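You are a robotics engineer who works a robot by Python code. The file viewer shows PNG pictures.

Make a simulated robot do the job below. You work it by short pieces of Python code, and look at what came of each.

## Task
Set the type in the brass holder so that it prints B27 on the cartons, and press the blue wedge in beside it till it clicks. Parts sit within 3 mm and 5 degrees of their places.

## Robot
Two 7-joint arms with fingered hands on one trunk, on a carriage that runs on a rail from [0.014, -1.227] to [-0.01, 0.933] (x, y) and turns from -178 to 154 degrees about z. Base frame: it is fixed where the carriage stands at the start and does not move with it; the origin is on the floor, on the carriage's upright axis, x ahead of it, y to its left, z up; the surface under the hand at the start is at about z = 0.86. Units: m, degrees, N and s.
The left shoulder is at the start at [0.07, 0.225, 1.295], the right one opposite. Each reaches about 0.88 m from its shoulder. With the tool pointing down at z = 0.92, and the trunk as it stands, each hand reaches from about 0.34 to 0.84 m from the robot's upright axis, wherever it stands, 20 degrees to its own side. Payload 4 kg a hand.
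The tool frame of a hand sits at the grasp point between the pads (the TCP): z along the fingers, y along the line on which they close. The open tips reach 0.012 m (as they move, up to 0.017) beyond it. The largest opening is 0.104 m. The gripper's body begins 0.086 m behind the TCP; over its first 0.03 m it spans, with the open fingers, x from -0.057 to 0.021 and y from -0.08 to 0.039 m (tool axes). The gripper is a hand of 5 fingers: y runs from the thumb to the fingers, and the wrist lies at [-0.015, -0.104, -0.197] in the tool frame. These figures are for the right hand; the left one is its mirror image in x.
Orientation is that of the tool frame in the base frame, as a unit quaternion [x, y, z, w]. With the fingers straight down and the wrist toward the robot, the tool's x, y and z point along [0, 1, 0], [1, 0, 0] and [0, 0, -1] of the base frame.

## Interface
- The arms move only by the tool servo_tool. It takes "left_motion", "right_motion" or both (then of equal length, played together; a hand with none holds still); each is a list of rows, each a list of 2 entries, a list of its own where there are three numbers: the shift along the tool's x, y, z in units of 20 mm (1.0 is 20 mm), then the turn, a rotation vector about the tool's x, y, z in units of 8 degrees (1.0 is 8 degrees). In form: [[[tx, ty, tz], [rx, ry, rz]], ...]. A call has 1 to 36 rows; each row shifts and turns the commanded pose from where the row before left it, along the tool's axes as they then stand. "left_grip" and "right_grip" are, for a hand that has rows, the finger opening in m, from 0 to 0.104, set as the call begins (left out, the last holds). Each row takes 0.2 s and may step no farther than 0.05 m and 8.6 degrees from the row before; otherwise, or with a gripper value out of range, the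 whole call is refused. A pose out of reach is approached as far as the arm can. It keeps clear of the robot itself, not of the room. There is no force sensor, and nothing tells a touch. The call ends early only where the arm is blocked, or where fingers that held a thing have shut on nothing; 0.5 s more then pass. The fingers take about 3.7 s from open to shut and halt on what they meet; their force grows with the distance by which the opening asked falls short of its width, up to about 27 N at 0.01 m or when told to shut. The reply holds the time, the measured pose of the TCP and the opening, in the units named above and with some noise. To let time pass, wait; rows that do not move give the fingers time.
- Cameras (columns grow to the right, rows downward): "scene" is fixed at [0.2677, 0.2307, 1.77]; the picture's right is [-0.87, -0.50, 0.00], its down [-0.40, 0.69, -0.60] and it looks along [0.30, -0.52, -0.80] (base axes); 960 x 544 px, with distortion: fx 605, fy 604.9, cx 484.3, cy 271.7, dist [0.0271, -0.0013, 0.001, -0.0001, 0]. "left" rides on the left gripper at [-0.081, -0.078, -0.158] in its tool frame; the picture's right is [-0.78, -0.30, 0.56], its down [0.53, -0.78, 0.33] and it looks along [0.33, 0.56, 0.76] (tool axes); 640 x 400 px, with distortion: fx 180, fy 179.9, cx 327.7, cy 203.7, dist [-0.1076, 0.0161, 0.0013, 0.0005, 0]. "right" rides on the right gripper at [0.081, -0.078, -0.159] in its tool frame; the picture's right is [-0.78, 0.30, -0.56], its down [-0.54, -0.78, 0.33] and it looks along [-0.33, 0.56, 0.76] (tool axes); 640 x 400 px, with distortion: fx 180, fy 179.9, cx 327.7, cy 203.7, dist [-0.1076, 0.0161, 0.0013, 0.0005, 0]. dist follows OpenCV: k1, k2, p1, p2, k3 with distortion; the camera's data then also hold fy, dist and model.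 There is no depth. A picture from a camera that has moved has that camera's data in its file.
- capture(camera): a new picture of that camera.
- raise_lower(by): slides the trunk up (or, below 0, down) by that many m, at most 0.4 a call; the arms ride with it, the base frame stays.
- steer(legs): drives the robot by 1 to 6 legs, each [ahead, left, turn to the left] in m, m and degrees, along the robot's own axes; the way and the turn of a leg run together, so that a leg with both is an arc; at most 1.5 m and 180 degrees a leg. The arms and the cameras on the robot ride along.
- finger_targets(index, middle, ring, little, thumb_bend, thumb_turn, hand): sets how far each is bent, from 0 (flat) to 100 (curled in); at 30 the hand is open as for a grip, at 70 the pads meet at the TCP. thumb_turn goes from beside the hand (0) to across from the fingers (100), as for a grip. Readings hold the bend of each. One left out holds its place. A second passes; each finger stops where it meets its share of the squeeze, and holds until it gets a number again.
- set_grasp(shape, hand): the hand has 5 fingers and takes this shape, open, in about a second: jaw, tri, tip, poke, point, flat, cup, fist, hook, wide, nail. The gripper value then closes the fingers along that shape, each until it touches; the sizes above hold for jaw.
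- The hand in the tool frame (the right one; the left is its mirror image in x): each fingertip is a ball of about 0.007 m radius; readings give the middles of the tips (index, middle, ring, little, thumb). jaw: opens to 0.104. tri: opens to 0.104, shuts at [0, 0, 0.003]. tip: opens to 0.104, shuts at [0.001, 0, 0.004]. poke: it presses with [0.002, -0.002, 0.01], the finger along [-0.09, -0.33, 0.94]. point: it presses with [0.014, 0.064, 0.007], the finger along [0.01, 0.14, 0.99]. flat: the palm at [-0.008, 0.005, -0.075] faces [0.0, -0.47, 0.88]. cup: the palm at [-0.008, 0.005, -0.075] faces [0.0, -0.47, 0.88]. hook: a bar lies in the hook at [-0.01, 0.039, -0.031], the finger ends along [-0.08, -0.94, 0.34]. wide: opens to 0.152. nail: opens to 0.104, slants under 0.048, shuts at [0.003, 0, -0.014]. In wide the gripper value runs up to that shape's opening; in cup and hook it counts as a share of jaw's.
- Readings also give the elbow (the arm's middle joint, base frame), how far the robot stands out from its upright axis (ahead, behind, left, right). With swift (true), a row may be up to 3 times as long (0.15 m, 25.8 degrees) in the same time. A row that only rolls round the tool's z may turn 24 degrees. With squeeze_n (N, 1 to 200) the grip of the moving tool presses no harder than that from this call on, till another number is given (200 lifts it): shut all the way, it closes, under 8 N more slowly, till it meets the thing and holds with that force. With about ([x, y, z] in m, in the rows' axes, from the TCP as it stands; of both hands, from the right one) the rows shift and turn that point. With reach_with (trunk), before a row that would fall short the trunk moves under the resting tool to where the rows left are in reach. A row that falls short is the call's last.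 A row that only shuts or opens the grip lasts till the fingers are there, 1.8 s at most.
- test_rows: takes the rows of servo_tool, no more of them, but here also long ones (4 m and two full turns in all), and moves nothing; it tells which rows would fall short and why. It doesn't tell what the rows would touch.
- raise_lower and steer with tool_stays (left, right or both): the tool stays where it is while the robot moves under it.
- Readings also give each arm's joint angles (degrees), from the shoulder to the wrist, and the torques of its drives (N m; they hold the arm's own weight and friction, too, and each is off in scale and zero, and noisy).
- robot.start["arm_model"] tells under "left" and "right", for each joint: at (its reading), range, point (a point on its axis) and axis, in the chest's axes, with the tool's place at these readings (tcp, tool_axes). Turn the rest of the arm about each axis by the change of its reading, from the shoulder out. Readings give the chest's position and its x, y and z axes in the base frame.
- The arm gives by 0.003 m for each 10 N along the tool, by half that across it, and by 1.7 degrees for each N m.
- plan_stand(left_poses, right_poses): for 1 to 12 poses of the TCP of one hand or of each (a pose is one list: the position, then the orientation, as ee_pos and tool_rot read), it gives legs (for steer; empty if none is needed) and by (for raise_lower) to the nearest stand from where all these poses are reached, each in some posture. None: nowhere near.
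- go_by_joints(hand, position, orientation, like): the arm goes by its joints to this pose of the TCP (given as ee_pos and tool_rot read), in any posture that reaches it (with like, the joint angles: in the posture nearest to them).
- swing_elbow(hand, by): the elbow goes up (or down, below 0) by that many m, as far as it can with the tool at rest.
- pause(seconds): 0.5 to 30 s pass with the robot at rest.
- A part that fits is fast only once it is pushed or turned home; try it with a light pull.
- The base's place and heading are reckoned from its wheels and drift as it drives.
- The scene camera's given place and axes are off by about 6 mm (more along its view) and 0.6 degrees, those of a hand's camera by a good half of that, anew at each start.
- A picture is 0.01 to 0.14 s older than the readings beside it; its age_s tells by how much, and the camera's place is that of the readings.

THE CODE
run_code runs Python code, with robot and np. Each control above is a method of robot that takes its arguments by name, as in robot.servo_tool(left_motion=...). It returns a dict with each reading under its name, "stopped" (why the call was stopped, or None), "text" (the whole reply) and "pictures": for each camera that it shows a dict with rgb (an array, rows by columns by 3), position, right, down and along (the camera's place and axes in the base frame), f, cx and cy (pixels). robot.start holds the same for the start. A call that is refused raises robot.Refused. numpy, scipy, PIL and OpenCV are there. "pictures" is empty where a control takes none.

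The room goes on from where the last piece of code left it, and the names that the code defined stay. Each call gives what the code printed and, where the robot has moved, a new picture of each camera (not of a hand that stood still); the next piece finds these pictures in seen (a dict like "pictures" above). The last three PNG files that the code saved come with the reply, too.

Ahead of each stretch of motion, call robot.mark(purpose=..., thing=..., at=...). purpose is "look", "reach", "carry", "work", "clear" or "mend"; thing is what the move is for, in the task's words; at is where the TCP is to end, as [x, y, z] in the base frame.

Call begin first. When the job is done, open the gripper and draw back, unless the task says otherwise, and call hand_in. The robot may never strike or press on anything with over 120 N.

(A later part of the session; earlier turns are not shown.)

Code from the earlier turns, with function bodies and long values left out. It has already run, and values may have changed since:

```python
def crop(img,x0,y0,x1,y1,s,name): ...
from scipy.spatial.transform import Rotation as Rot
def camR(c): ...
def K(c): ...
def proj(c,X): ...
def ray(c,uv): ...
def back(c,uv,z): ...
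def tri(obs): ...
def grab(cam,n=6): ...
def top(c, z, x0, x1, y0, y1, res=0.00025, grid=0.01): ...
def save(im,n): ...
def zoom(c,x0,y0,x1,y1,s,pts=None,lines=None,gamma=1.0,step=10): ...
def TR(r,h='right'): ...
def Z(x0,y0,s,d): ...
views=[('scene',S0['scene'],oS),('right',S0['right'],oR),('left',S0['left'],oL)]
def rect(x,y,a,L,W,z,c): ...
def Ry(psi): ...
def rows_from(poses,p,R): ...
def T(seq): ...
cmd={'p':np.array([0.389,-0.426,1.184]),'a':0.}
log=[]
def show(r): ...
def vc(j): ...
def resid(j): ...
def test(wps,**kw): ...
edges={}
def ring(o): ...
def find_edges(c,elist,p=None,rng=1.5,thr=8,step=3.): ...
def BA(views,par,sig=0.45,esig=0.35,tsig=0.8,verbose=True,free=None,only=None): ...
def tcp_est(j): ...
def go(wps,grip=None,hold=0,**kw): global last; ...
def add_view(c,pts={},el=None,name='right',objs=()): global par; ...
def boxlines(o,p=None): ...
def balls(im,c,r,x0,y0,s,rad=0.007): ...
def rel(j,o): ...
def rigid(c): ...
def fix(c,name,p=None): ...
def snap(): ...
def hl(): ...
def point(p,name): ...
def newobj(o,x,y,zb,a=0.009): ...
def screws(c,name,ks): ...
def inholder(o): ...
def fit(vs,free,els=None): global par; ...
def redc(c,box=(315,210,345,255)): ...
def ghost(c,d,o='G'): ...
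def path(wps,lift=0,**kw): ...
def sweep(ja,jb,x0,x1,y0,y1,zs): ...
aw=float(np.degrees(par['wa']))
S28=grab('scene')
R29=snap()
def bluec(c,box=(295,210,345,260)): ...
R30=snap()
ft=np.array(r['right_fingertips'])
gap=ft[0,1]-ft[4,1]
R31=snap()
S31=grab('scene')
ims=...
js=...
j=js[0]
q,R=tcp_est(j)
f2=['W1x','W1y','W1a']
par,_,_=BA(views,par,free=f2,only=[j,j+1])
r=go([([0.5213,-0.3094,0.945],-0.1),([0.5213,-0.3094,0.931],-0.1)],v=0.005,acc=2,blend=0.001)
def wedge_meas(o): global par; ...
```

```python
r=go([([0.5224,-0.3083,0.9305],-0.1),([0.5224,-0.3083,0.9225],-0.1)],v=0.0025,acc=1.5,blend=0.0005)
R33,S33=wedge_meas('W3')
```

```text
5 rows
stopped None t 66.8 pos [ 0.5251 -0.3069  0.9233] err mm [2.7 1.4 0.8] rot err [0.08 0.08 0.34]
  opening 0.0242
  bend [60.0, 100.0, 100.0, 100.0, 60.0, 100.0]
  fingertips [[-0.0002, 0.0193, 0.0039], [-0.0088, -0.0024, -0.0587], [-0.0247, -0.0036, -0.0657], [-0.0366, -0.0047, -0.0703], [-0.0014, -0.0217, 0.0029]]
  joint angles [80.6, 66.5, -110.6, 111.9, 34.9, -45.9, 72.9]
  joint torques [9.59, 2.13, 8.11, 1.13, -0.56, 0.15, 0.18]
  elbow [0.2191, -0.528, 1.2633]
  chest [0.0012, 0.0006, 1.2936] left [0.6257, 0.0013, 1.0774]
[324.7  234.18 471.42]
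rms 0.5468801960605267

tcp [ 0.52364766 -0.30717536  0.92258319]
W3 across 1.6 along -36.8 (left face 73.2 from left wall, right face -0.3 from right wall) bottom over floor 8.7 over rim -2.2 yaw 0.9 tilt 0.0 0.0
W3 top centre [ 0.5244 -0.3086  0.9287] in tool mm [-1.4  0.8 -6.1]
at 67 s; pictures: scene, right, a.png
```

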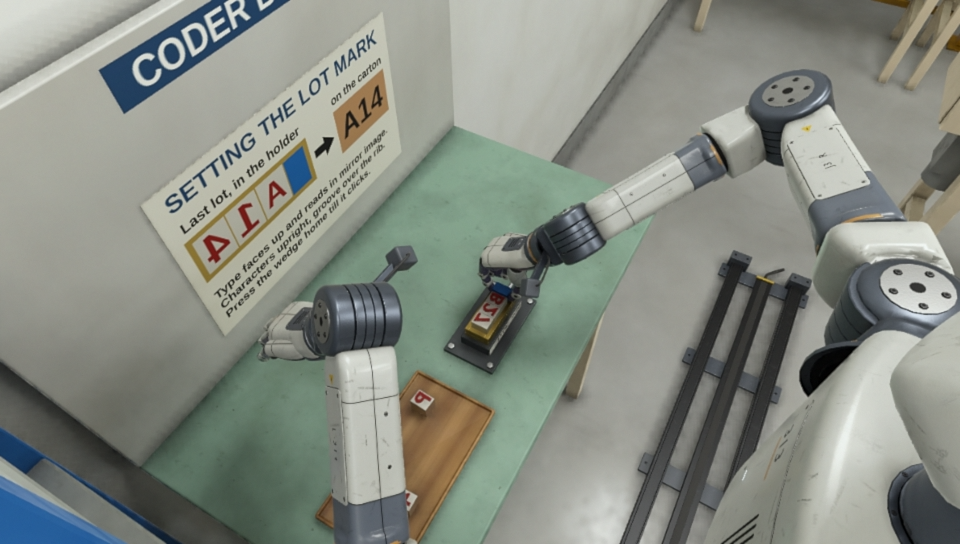

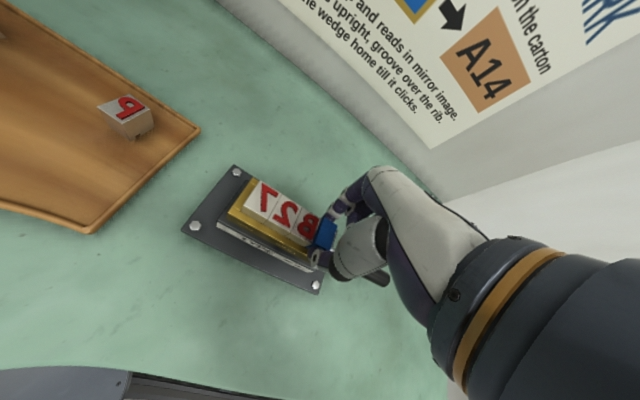

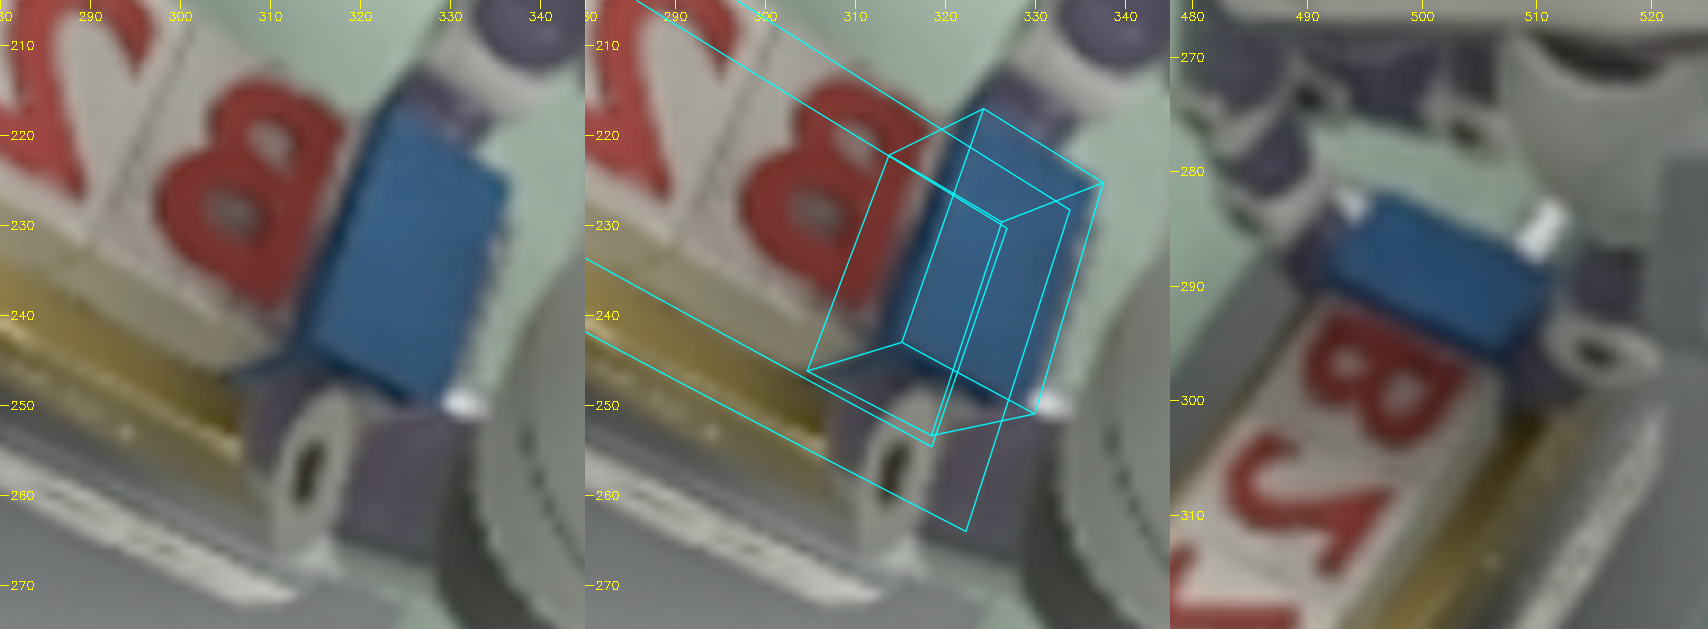

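```python
r=go([([0.5218,-0.3084,0.9208],-0.1)],v=0.002,acc=1)
R34=snap();S34=grab('scene')
robot.mark(purpose='clear',thing='blue wedge',at=[0.522,-0.308,0.95])
r=go([],grip=0.04,hold=1)
R35=snap();S35=grab('scene')
print(bluec(R33),bluec(R34),bluec(R35),bluec(S33,(485,270,520,305)),bluec(S34,(485,270,520,305)),bluec(S35,(485,270,520,305)))
save(np.hstack([zoom(R34,280,205,345,275,9,gamma=0.6)[:629],zoom(R35,280,205,345,275,9,gamma=0.6)[:629],zoom(S35,478,265,525,320,630/55,gamma=0.7)[:629]]),'a.png')
```

```text
1 rows
stopped None t 67.2 pos [ 0.5249 -0.3069  0.9232] err mm [3.1 1.5 2.4] rot err [ 0.08 -0.08  0.42]
  opening 0.0242
  bend [60.0, 100.0, 100.0, 100.0, 60.0, 100.0]
  fingertips [[-0.0002, 0.0193, 0.0039], [-0.0088, -0.0024, -0.0587], [-0.0247, -0.0036, -0.0657], [-0.0366, -0.0047, -0.0703], [-0.0014, -0.0217, 0.0029]]
  joint angles [80.5, 66.5, -110.6, 112.0, 34.7, -45.8, 73.0]
  joint torques [8.59, 3.09, 7.3, 1.22, -0.39, 0.0, 0.13]
  elbow [0.2172, -0.5319, 1.2621]
  chest [0.0013, 0.0006, 1.2936] left [0.6258, 0.0014, 1.0774]
1 rows
stopped None t 68.6 pos [ 0.5229 -0.3071  0.9206] err mm [ 1.1  1.3 -0.2] rot err [0.08 0.08 0.34]
  opening 0.0392
  bend [53.0, 94.0, 96.0, 96.0, 55.0, 100.0]
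  fingertips [[0.0005, 0.028, 0.0036], [-0.0086, -0.0035, -0.0479], [-0.025, -0.0056, -0.0568], [-0.0377, -0.0082, -0.0626], [0.0005, -0.0282, 0.0029]]
  joint angles [80.4, 66.6, -110.6, 112.0, 34.6, -45.7, 73.0]
  joint torques [10.14, 2.15, 8.0, 1.37, -0.47, 0.1, 0.12]
  elbow [0.2178, -0.5315, 1.262]
  chest [0.0014, 0.0006, 1.2936] left [0.6258, 0.0013, 1.0773]
[324.7  234.18 471.42] [324.71 234.18 468.61] [323.   235.66 413.64] [501.47 289.26 150.06] [501.44 289.25 149.22] [502.25 290.33 115.82]
at 69 s; pictures: scene, right, a.png
```

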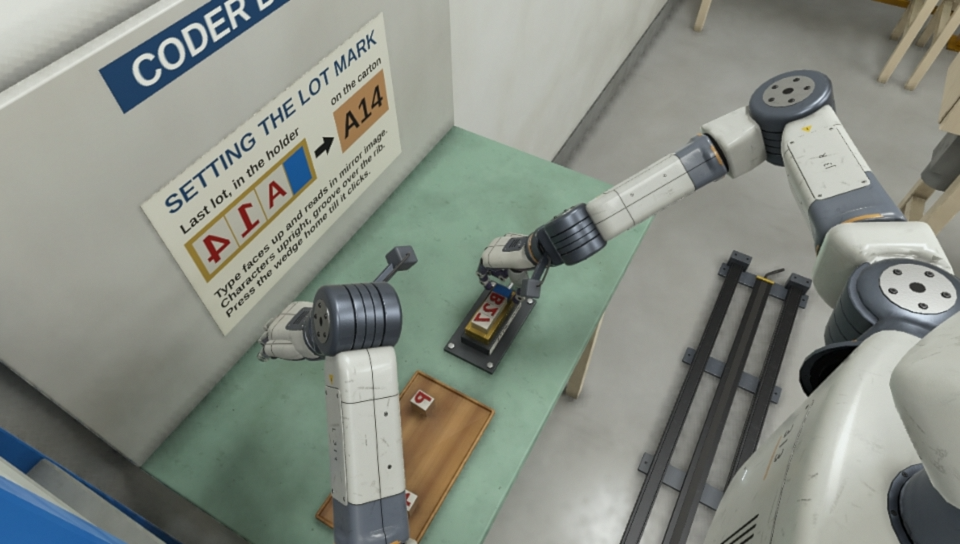

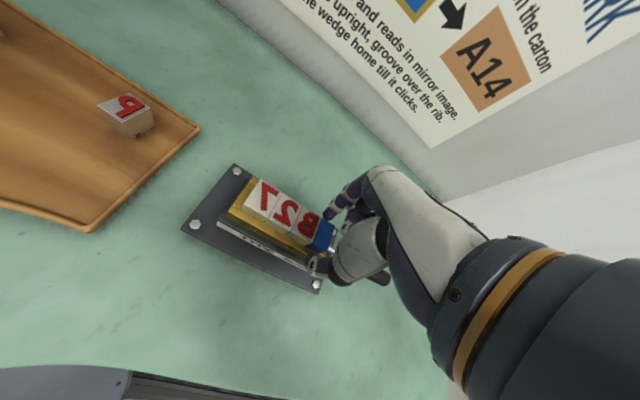

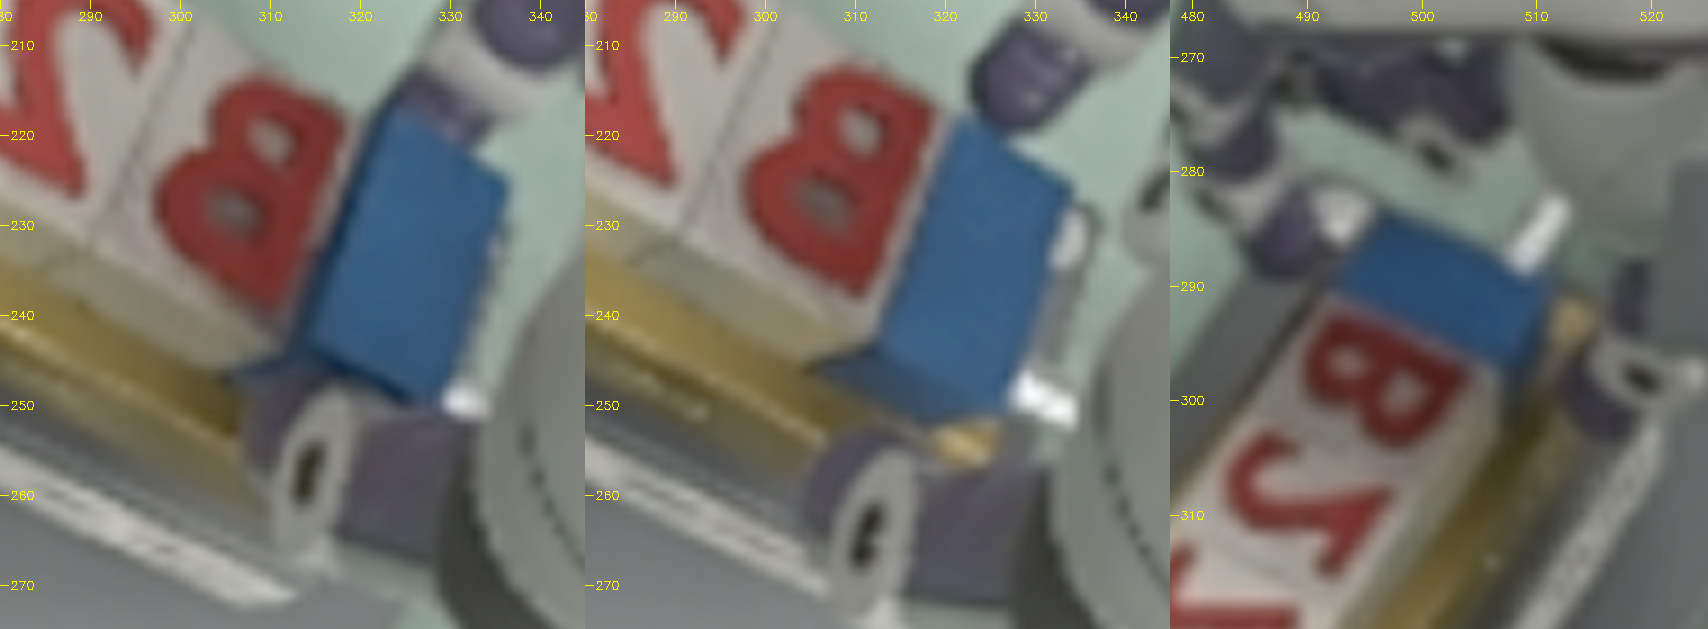

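```python
robot.mark(purpose='reach',thing='blue wedge',at=[0.524,-0.3105,0.945])
r=go([([0.5218,-0.3084,0.935],-0.1),([0.524,-0.3105,0.946],-0.1)],v=0.015,acc=2,blend=0.004)
r=robot.set_grasp(shape='poke',hand='right');show(r);last=r
R36=snap();S36=grab('scene',10)
j=fit([('right',R36,{**screws(R36,'right',['FL','NL','NR'])})],[],[[('ho_NL','ho_FL'),('ho_NL','ho_NR',0,0.8),('T7_NL','T7_FL')]+ring('P')])[0]
q,R=tcp_est(j);print('tcp',q,'tip',q+R@np.array(r['right_fingertips'][0]))
print(bluec(S36,(485,270,520,305)))
save(np.hstack([zoom(R36,270,200,355,280,8,gamma=0.6)[:639],zoom(S36,478,260,525,320,640/60,gamma=0.7)[:639]]),'a.png')
```

```text
3 rows
stopped None t 69.6 pos [ 0.526  -0.31    0.9476] err mm [2.  0.5 1.6] rot err [0.08 0.08 0.34]
  opening 0.0392
  bend [53.0, 93.0, 95.0, 96.0, 55.0, 100.0]
  fingertips [[0.0005, 0.028, 0.0036], [-0.0088, -0.0033, -0.0467], [-0.0253, -0.0069, -0.0553], [-0.0368, -0.0089, -0.062], [0.0005, -0.0282, 0.0029]]
  joint angles [83.2, 68.2, -109.5, 113.7, 39.1, -47.6, 69.3]
  joint torques [9.6, 1.84, 8.09, 0.57, -0.45, 0.07, 0.08]
  elbow [0.2113, -0.5331, 1.2685]
  chest [0.0013, 0.0006, 1.2936] left [0.6257, 0.0013, 1.0774]
stopped None t 71.2 pos [ 0.5259 -0.3099  0.9475] err mm [1.9 0.6 1.5] rot err [ 0.08 -0.08  0.34]
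  opening 0.0003
  bend [69.0, 91.0, 92.0, 93.0, 100.0, 96.0]
  fingertips [[0.002, 0.0054, 0.0035], [-0.0086, -0.0043, -0.0433], [-0.0245, -0.0079, -0.0495], [-0.0371, -0.0087, -0.0572], [0.009, 0.0018, -0.0377]]
  joint angles [83.2, 68.2, -109.5, 113.7, 39.1, -47.6, 69.3]
  joint torques [9.56, 2.09, 7.9, 1.13, -0.41, 0.1, 0.06]
  elbow [0.2113, -0.5331, 1.2685]
  chest [0.0012, 0.0006, 1.2936] left [0.6257, 0.0013, 1.0774]
rms 0.6281677810215828

tcp [ 0.5247271  -0.30995137  0.9468235 ] tip [ 0.53012497 -0.30792386  0.94333605]
[502.73 290.53 110.66]
at 71 s; pictures: scene, right, a.png
```

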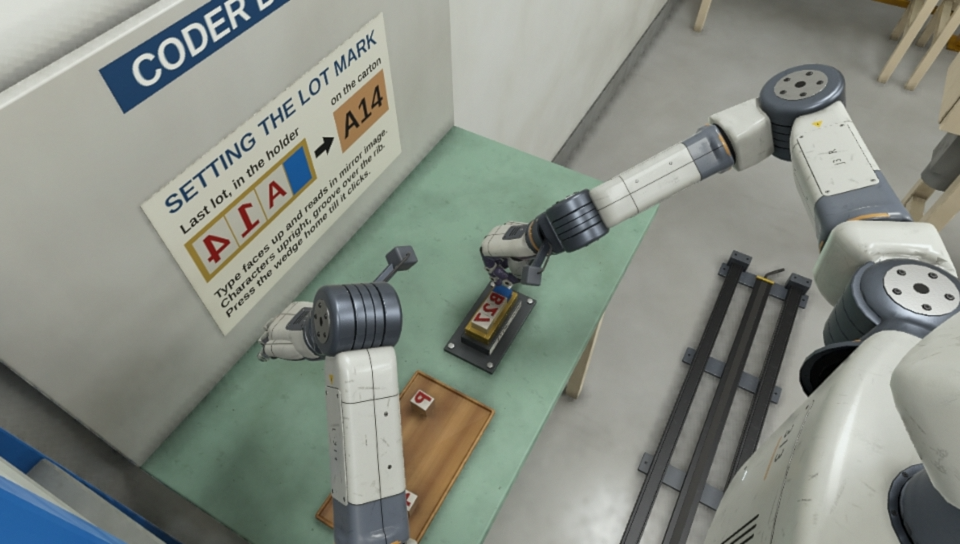

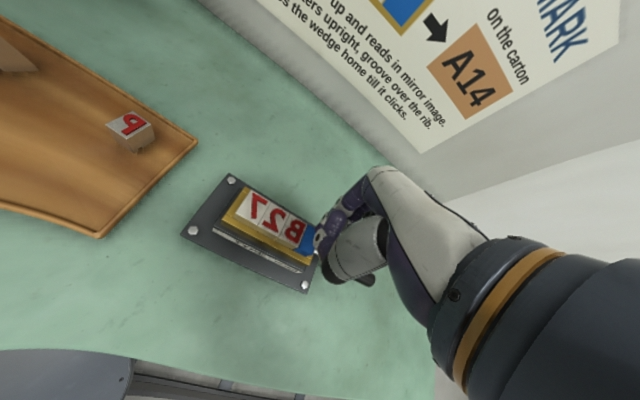

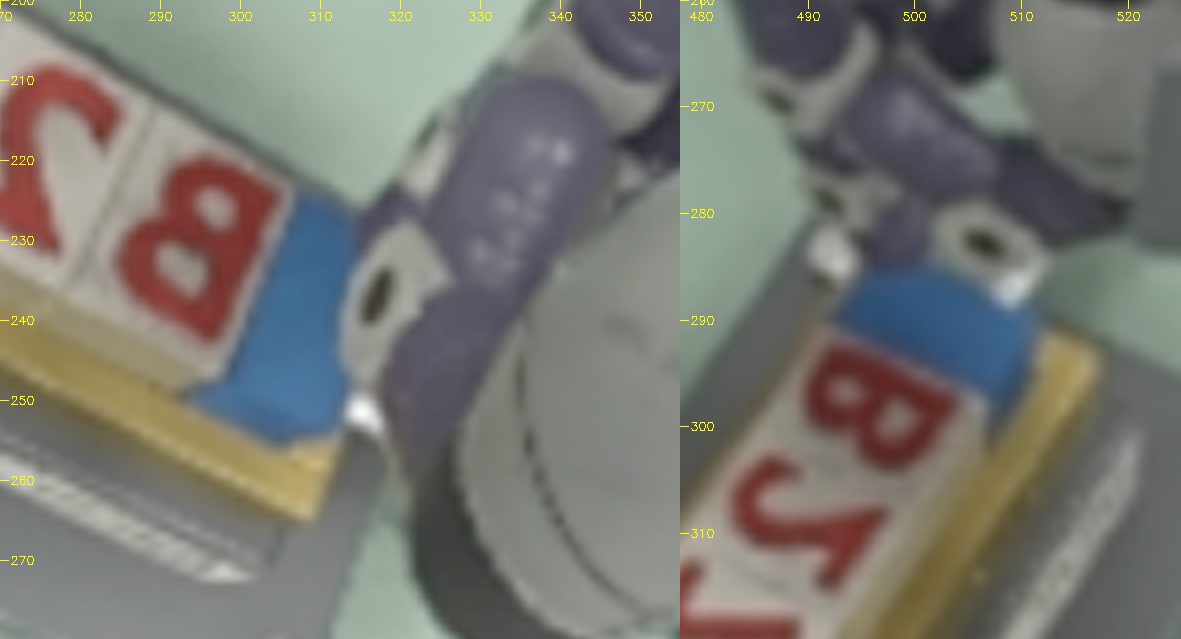

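```python
AM=robot.start['arm_model']['right']
def jac(qd):
    P=np.array(AM['point']);A=np.array(AM['axis']);t=np.array(AM['tcp'])
    for i in range(7):
        Rm=Rot.from_rotvec(A[i]*np.radians(qd[i]-AM['at'][i])).as_matrix()
        P[i+1:]=(P[i+1:]-P[i])@Rm.T+P[i];A[i+1:]=A[i+1:]@Rm.T;t=Rm@(t-P[i])+P[i]
    return np.cross(A,t-P)
tau0=np.mean([l[2]['right_joint torques'] for l in (log[-1],log[-2],log[-4],log[-5])],0)
def force(r): return np.linalg.lstsq(jac(r['right_joint angles']),np.array(r['right_joint torques'])-tau0,rcond=None)[0].round(1)
def press_meas():
    Rr=snap();Ss=grab('scene',10)
    j=fit([('right',Rr,{**screws(Rr,'right',['FL','NL','NR'])})],[],[[('ho_NL','ho_FL'),('ho_NL','ho_NR',0,0.8),('T7_NL','T7_FL')]+ring('P')])[0]
    q,R=tcp_est(j);print('tcp',q.round(4),'tip',(q+R@np.array(last['right_fingertips'][0])).round(4),'force',force(last),bluec(Ss,(485,270,520,305)))
    save(np.hstack([zoom(Rr,270,200,355,280,8,gamma=0.6)[:639],zoom(Ss,478,260,525,320,640/60,gamma=0.7)[:639]]),'a.png')
    return Rr,Ss
robot.mark(purpose='work',thing='blue wedge',at=[0.518,-0.3105,0.926])
r=go([([0.518,-0.3107,0.939],-0.1),([0.518,-0.3107,0.926],-0.1)],v=0.004,acc=2,blend=0.002,hold=1)
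R37,S37=press_meas()
```

```text
8 rows
stopped None t 73.1 pos [ 0.5233 -0.3117  0.9348] err mm [ 5.3 -1.   8.8] rot err [ 0.24 -0.73  0.26]
  opening 0.0003
  bend [71.0, 93.0, 95.0, 96.0, 100.0, 100.0]
  fingertips [[0.0036, -0.0023, 0.0021], [-0.0094, -0.0047, -0.0471], [-0.0256, -0.0066, -0.0548], [-0.0371, -0.0085, -0.0619], [0.0067, -0.0026, -0.0416]]
  joint angles [80.7, 68.1, -109.3, 113.2, 35.5, -46.2, 71.6]
  joint torques [3.7, 1.41, 1.52, 2.48, 0.66, 0.11, 0.08]
  elbow [0.212, -0.5335, 1.2638]
  chest [-0.0007, 0.0004, 1.2939] left [0.6245, 0.0002, 1.0759]
rms 0.6648498556038077

tcp [ 0.5212 -0.3109  0.9337] tip [ 0.5189 -0.3073  0.9316] force [ -4.8   2.1 -10.9] [503.24 292.09  54.02]
at 73 s; pictures: scene, right, a.png
```

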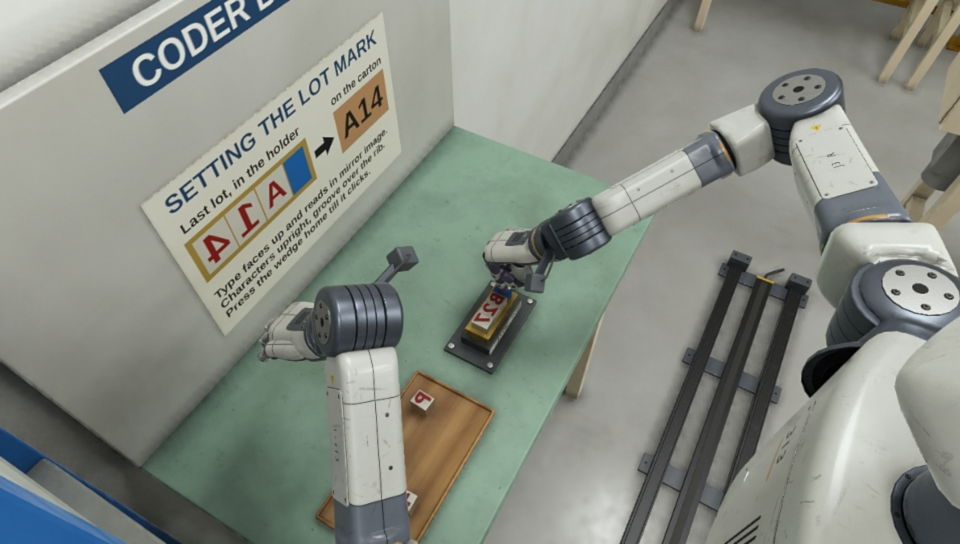

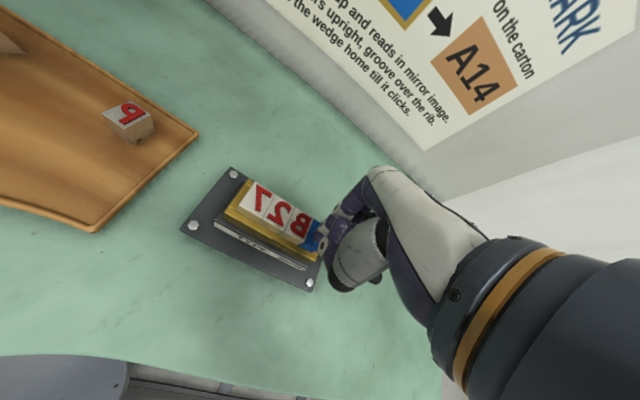

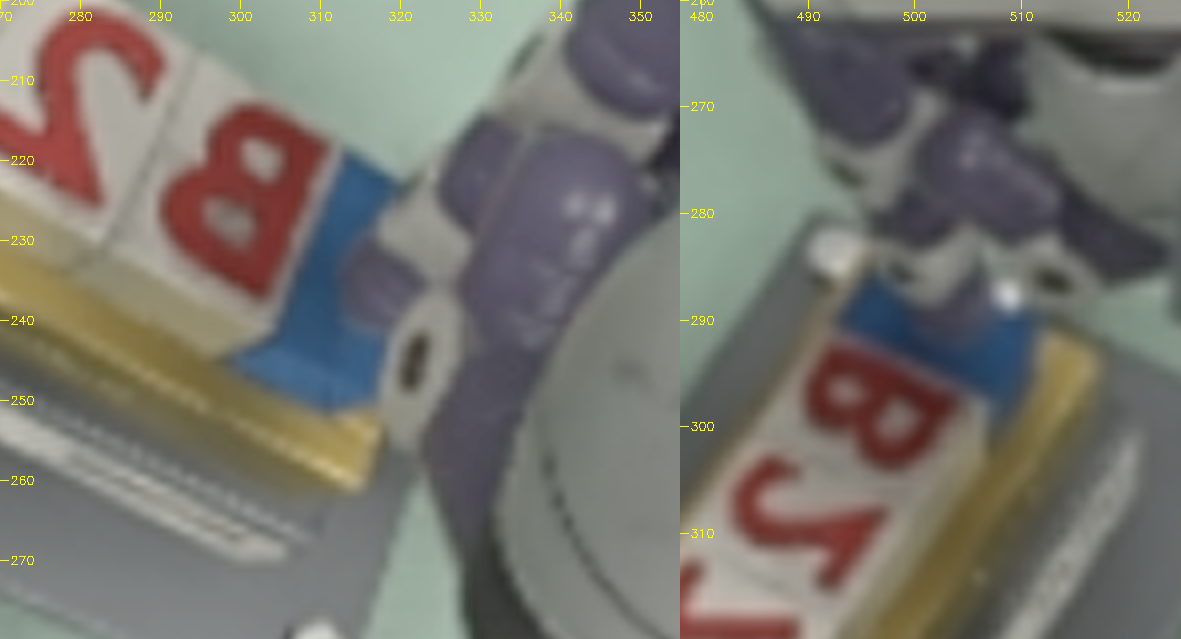

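```python
robot.mark(purpose='work',thing='blue wedge',at=[0.521,-0.3107,0.918])
r=go([([0.521,-0.3107,0.918],-0.1)],v=0.003,acc=1.5,hold=1)
R38,S38=press_meas()
```

```text
5 rows
stopped None t 74.6 pos [ 0.5255 -0.3119  0.9329] err mm [ 4.5 -1.2 14.9] rot err [ 0.24 -1.05  0.26]
  opening 0.0003
  bend [72.0, 93.0, 95.0, 96.0, 100.0, 100.0]
  fingertips [[0.0027, -0.0042, 0.0008], [-0.0094, -0.0047, -0.0471], [-0.0256, -0.0066, -0.0548], [-0.0371, -0.0085, -0.0619], [0.006, -0.0037, -0.0415]]
  joint angles [81.5, 67.4, -110.6, 112.2, 35.2, -45.4, 72.3]
  joint torques [0.03, -0.59, -3.21, 2.6, 1.37, 0.36, 0.04]
  elbow [0.2144, -0.5311, 1.2651]
  chest [-0.0031, -0.0007, 1.2963] left [0.6231, 0.0002, 1.0775]
rms 0.5728497159978365

tcp [ 0.5243 -0.3113  0.933 ] tip [ 0.5201 -0.3086  0.9321] force [ -2.8   4.9 -22.5] [503.52 292.25  52.72]
at 75 s; pictures: scene, a.png
```

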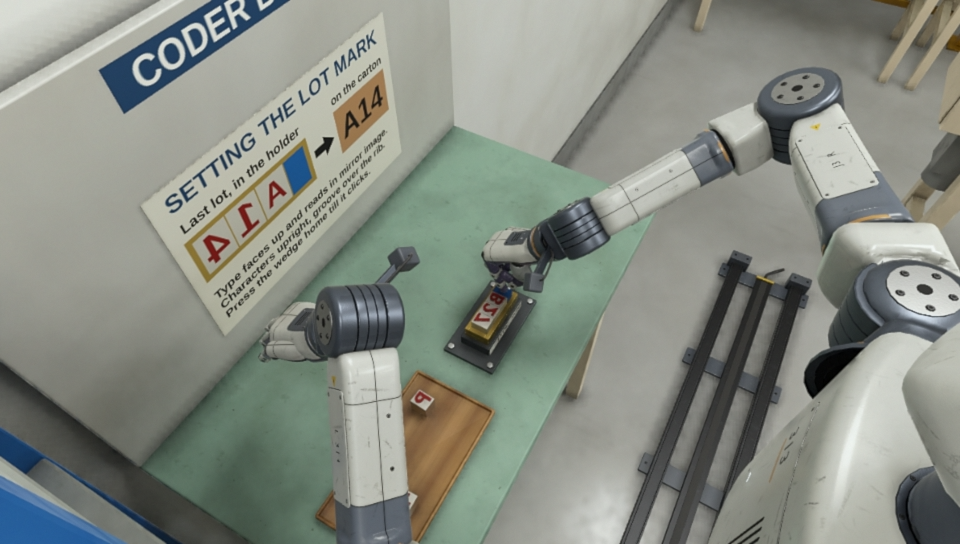

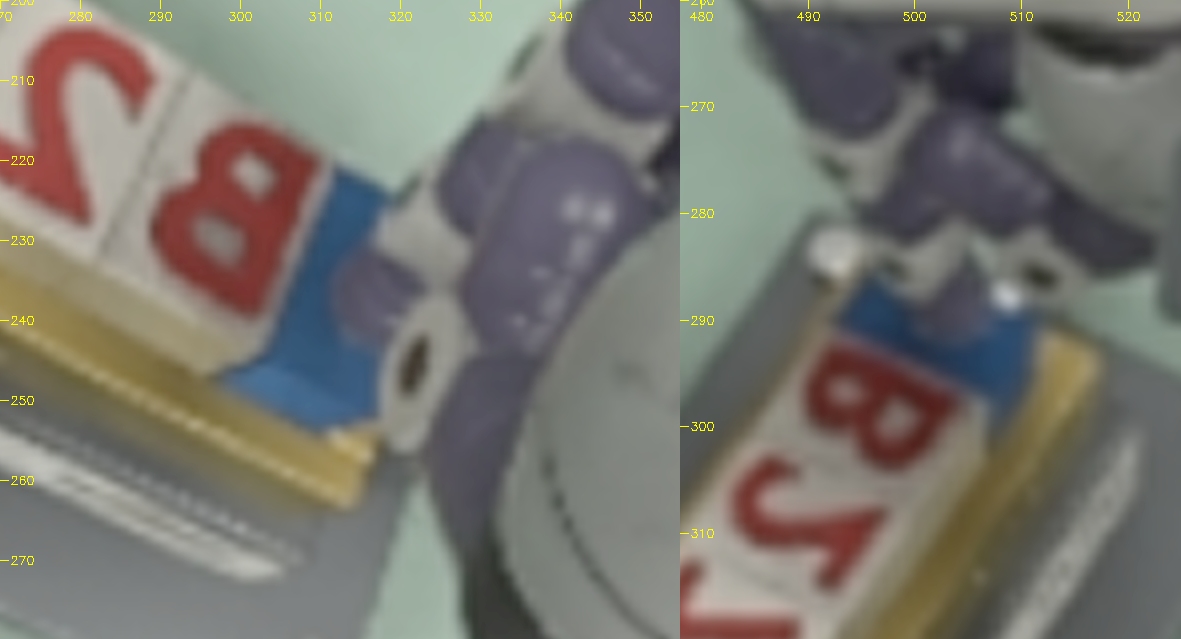

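```python
a=par['ha'];wx=par['hx']+0.0361*np.sin(a);wy=par['hy']-0.0361*np.cos(a)
def zfit(c,name,o,el,x,y,H):
    global par
    if name=='right':
        import io,contextlib
        with contextlib.redirect_stdout(io.StringIO()):
            j=fit([('right',c,{**screws(c,'right',['FL','NL','NR'])})],[],[[('ho_NL','ho_FL'),('ho_NL','ho_NR',0,0.8),('T7_NL','T7_FL')]+ring('P')])[0]
        cc=vc(j)
    else: cc=fix(c,'scene')
    out=[]
    for e in el:
        p=dict(par);p.update({o+'x':x,o+'y':y,o+'zb':0.923-H,o+'a':a,o+'tu':0,o+'tv':0})
        E=find_edges(cc,[(o+'_'+e[0],o+'_'+e[1],e[2],e[3])],p,rng=1.6,step=1.)
        zs=[]
        for A,B,t,uv,n in E:
            X=point(p,A)*(1-t)+point(p,B)*t;u0=proj(cc,X);du=proj(cc,X+[0,0,0.001])-u0
            zs.append(923+(uv-u0)@n/(du@n))
        out.append((e[0]+e[1],round(float(np.median(zs)),1) if zs else None))
    return out
for nm,c in [('S35',S35),('S36',S36),('S37',S37),('S38',S38)]:
    print(nm,zfit(c,'scene','Wz',[('FR','NR',0,0.7),('FL','FR',0,1)],wx,wy,par['wH']))
print('B in S28',zfit(S28,'scene','Tz',[('FR','NR',0.6,1),('FL','FR',0,1)],par['TBx'],par['TBy'],par['tH']))
for nm,c in [('R35',R35),('R36',R36),('R37',R37),('R38',R38)]:
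    print(nm,zfit(c,'right','Wz',[('FR','NR',0,1),('FL','FR',0,0.5),('NL','NR',0,0.8)],wx,wy,par['wH']),'B',zfit(c,'right','Tz',[('FL','FR',0,0.4),('NL','NR',0,1)],par['TBx'],par['TBy'],par['tH']))
save(np.hstack([zoom(c,486,278,520,308,13,gamma=0.6) for c in (S35,S36,S37,S38)]),'a.png')
save(np.hstack([zoom(c,x,y,x+36,y+48,12,gamma=0.7) for c,x,y in ((R35,300,212),(R36,288,216),(R37,294,212),(R38,292,214))]),'b.png')
```

```text
S35 [('FRNR', 925.4), ('FLFR', 929.9)]
S36 [('FRNR', 925.6), ('FLFR', 927.7)]
S37 [('FRNR', 924.0), ('FLFR', 925.8)]
S38 [('FRNR', 922.4), ('FLFR', 926.3)]
B in S28 [('FRNR', 925.6), ('FLFR', 918.1)]
R35 [('FRNR', 923.3), ('FLFR', 925.3), ('NLNR', 924.6)] B [('FLFR', 923.7), ('NLNR', 924.3)]
R36 [('FRNR', 924.3), ('FLFR', None), ('NLNR', 924.2)] B [('FLFR', 925.6), ('NLNR', 924.5)]
R37 [('FRNR', 923.5), ('FLFR', 923.6), ('NLNR', 923.8)] B [('FLFR', 923.2), ('NLNR', 924.4)]
R38 [('FRNR', 924.0), ('FLFR', 924.6), ('NLNR', 924.1)] B [('FLFR', 924.9), ('NLNR', 924.4)]
at 75 s; pictures: a.png, b.png
```

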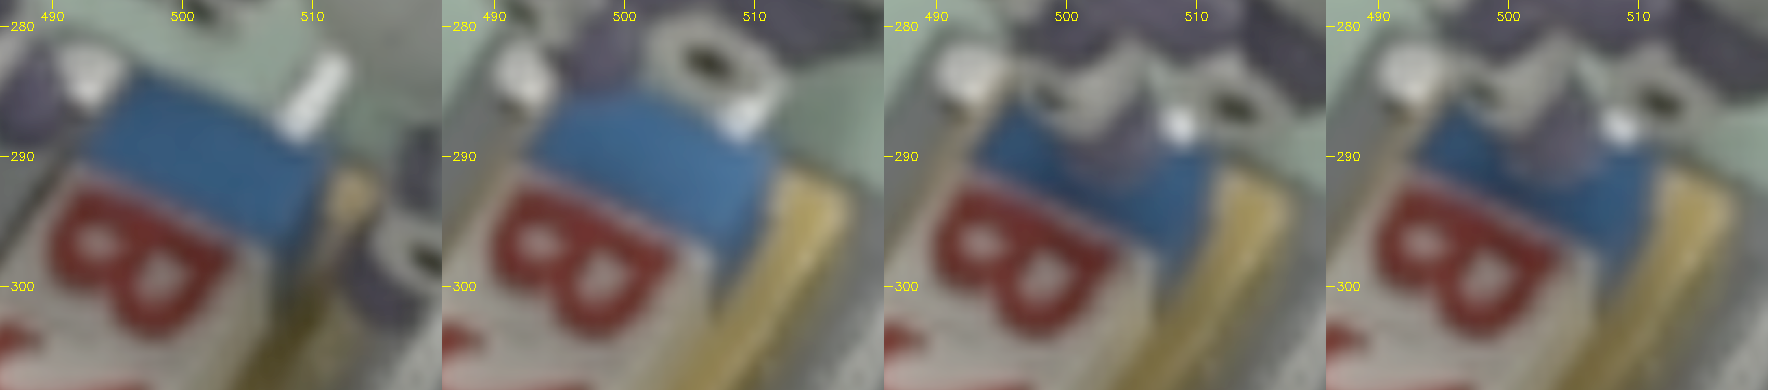

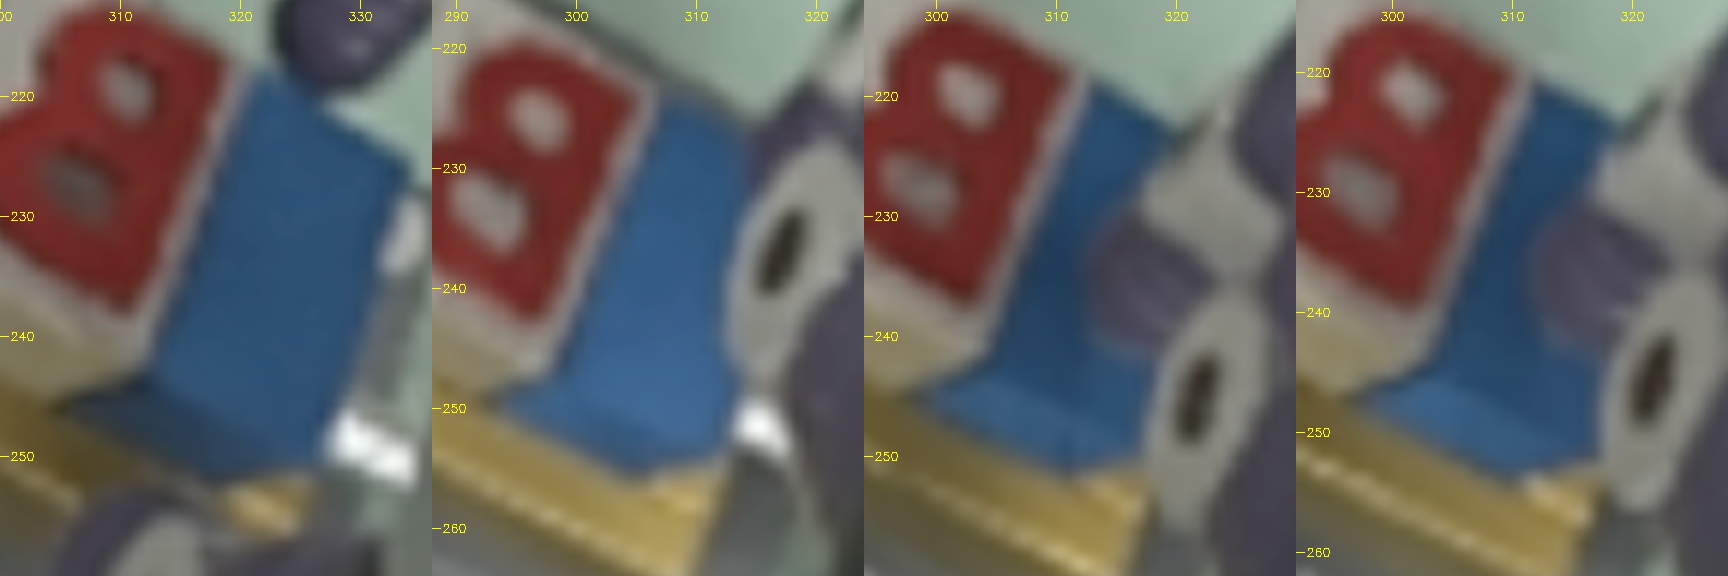

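```python
robot.mark(purpose='work',thing='blue wedge',at=[0.521,-0.312,0.910])
r=go([([0.5215,-0.312,0.910],-0.1)],v=0.003,acc=1.5,hold=1)
R39,S39=press_meas()
print(zfit(R39,'right','Wz',[('FR','NR',0,1),('FL','FR',0,0.5),('NL','NR',0,0.8)],wx,wy,par['wH']),'B',zfit(R39,'right','Tz',[('FL','FR',0,0.4),('NL','NR',0,1)],par['TBx'],par['TBy'],par['tH']))
```

```text
5 rows
stopped None t 76.2 pos [ 0.5262 -0.3107  0.9335] err mm [ 4.7  1.3 23.5] rot err [ 0.4  -1.38  0.42]
  opening 0.0003
  bend [73.0, 93.0, 95.0, 96.0, 100.0, 100.0]
  fingertips [[0.0035, -0.0056, 0.0011], [-0.0094, -0.0047, -0.0471], [-0.0256, -0.0066, -0.0548], [-0.0371, -0.0085, -0.0619], [0.0062, -0.0033, -0.0414]]
  joint angles [81.1, 67.4, -110.3, 111.8, 34.6, -44.8, 72.5]
  joint torques [-4.73, -1.31, -8.65, 3.15, 2.23, 0.24, 0.03]
  elbow [0.214, -0.5318, 1.2672]
  chest [-0.0046, 0.0013, 1.2943] left [0.6205, 0.0009, 1.079]
rms 0.4978266101524225

tcp [ 0.5255 -0.3114  0.9329] tip [ 0.5199 -0.3079  0.9317] force [ -5.2   6.2 -32.4] [503.62 292.26  56.45]
[('FRNR', 923.5), ('FLFR', 924.3), ('NLNR', 923.6)] B [('FLFR', 925.2), ('NLNR', 924.7)]
at 76 s; pictures: scene, a.png
```

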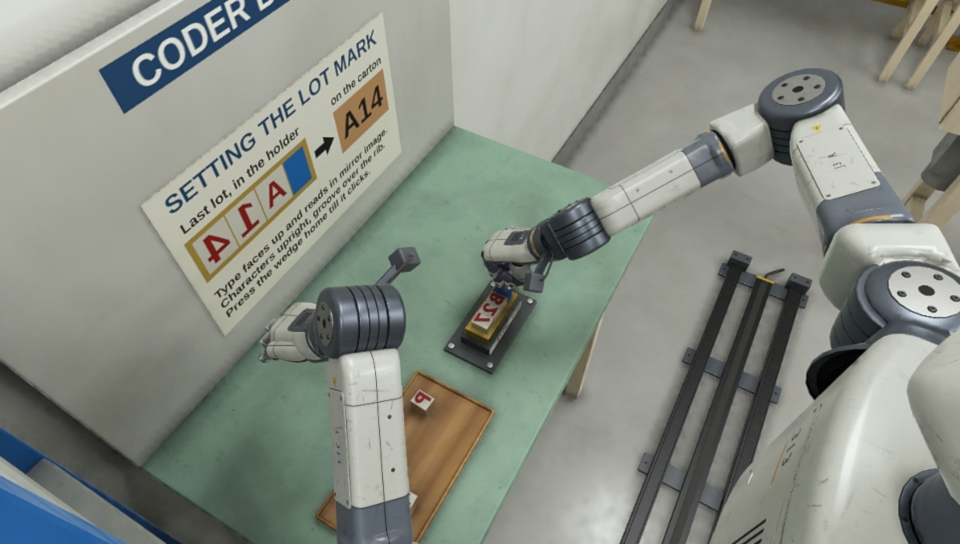

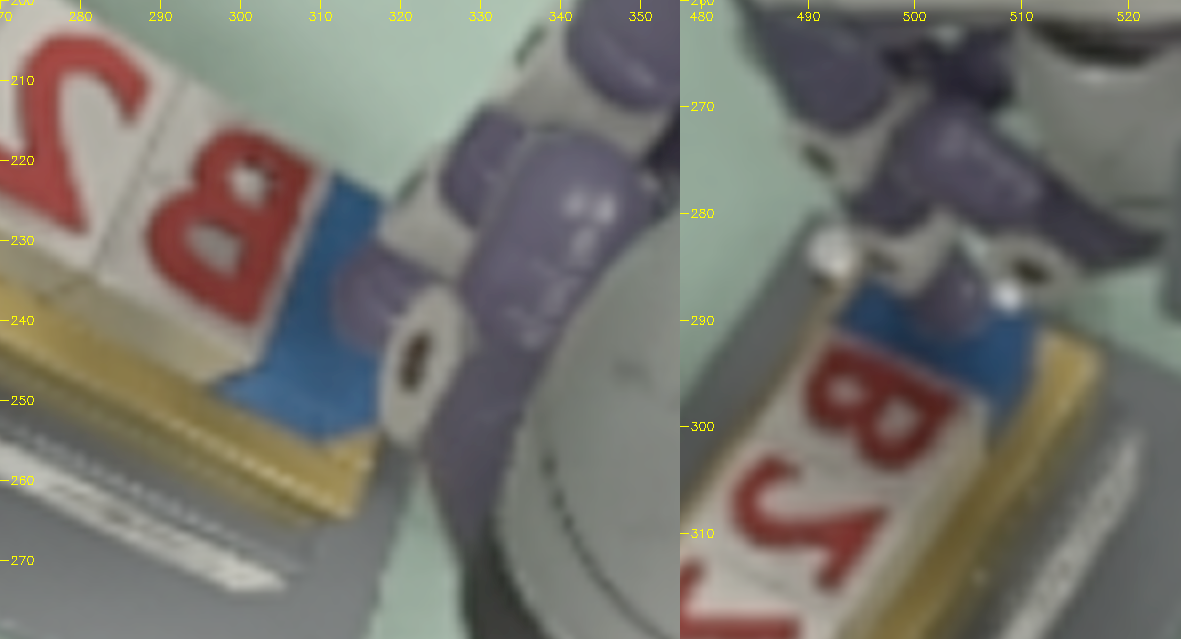

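```python
robot.mark(purpose='reach',thing='blue wedge',at=[0.523,-0.3085,0.9228])
r=go([([0.5215,-0.3112,0.936],-0.1),([0.5228,-0.3088,0.95],0.1)],v=0.012,acc=2,blend=0.004)
r=robot.set_grasp(shape='tip',hand='right');last=r
R40=snap();S40=grab('scene',10)
r=go([([0.5228,-0.3088,0.9230],0.1)],grip=0.04,v=0.005,acc=2)
R41=snap();S41=grab('scene',10)
for c in (R40,R41): print(zfit(c,'right','Wz',[('FR','NR',0,1),('FL','FR',0,1),('NL','NR',0,0.8)],wx,wy,par['wH']),'B',zfit(c,'right','Tz',[('FL','FR',0,0.4),('NL','NR',0,1)],par['TBx'],par['TBy'],par['tH']))
print(tcp_est(len(views)-1)[0],force(last))
for c in (S35,S40,S41): print(zfit(c,'scene','Wz',[('FR','NR',0,0.7)],wx,wy,par['wH']),bluec(c,(485,270,520,305)))
save(np.hstack([zoom(R35,290,205,345,265,9,gamma=0.6),zoom(R41,290,205,345,265,9,gamma=0.6)]),'a.png')
save(np.hstack([zoom(c,484,276,522,310,13,gamma=0.6) for c in (S35,S41)]),'b.png')
```

```text
5 rows
stopped None t 77.7 pos [ 0.525  -0.3063  0.9502] err mm [2.2 2.5 0.2] rot err [ 0.08 -0.08  0.22]
  opening 0.0003
  bend [70.0, 93.0, 95.0, 96.0, 100.0, 100.0]
  fingertips [[0.0017, 0.0032, 0.0038], [-0.0094, -0.0047, -0.0471], [-0.0256, -0.0066, -0.0548], [-0.0371, -0.0085, -0.0619], [0.0062, -0.0033, -0.0414]]
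  joint angles [83.3, 68.2, -109.2, 114.1, 39.2, -48.1, 69.3]
  joint torques [9.38, 1.94, 7.86, 0.84, -0.52, 0.15, 0.1]
  elbow [0.2117, -0.5338, 1.2687]
  chest [0.0016, -0.0003, 1.2949] left [0.6252, 0.0014, 1.0761]
7 rows
stopped None t 80.5 pos [ 0.5257 -0.3091  0.923 ] err mm [ 2.9 -0.3  0. ] rot err [ 0.08 -0.08  0.22]
  opening 0.04
  bend [54.0, 93.0, 95.0, 96.0, 55.0, 100.0]
  fingertips [[-0.0005, 0.0272, 0.0048], [-0.0094, -0.0047, -0.0471], [-0.0256, -0.0066, -0.0548], [-0.0367, -0.0083, -0.0626], [-0.0005, -0.0285, 0.0024]]
  joint angles [80.6, 66.4, -110.8, 111.6, 34.8, -45.6, 73.0]
  joint torques [9.92, 2.32, 8.03, 1.36, -0.47, 0.07, 0.1]
  elbow [0.2233, -0.5282, 1.264]
  chest [-0.0007, 0.0002, 1.2959] left [0.6249, 0.0014, 1.0758]
[('FRNR', 924.0), ('FLFR', 924.9), ('NLNR', 923.0)] B [('FLFR', 925.6), ('NLNR', 925.0)]
[('FRNR', 922.6), ('FLFR', 923.6), ('NLNR', 923.3)] B [('FLFR', 924.8), ('NLNR', 924.8)]
[ 0.52443456 -0.30785305  0.92289171] [-0.8 -0.   1.1]
[('FRNR', 925.4)] [502.25 290.33 115.82]
[('FRNR', 926.0)] [502.57 290.5  115.48]
[('FRNR', 925.2)] [502.54 290.62 114.  ]
at 81 s; pictures: scene, right, left, a.png, b.png
```

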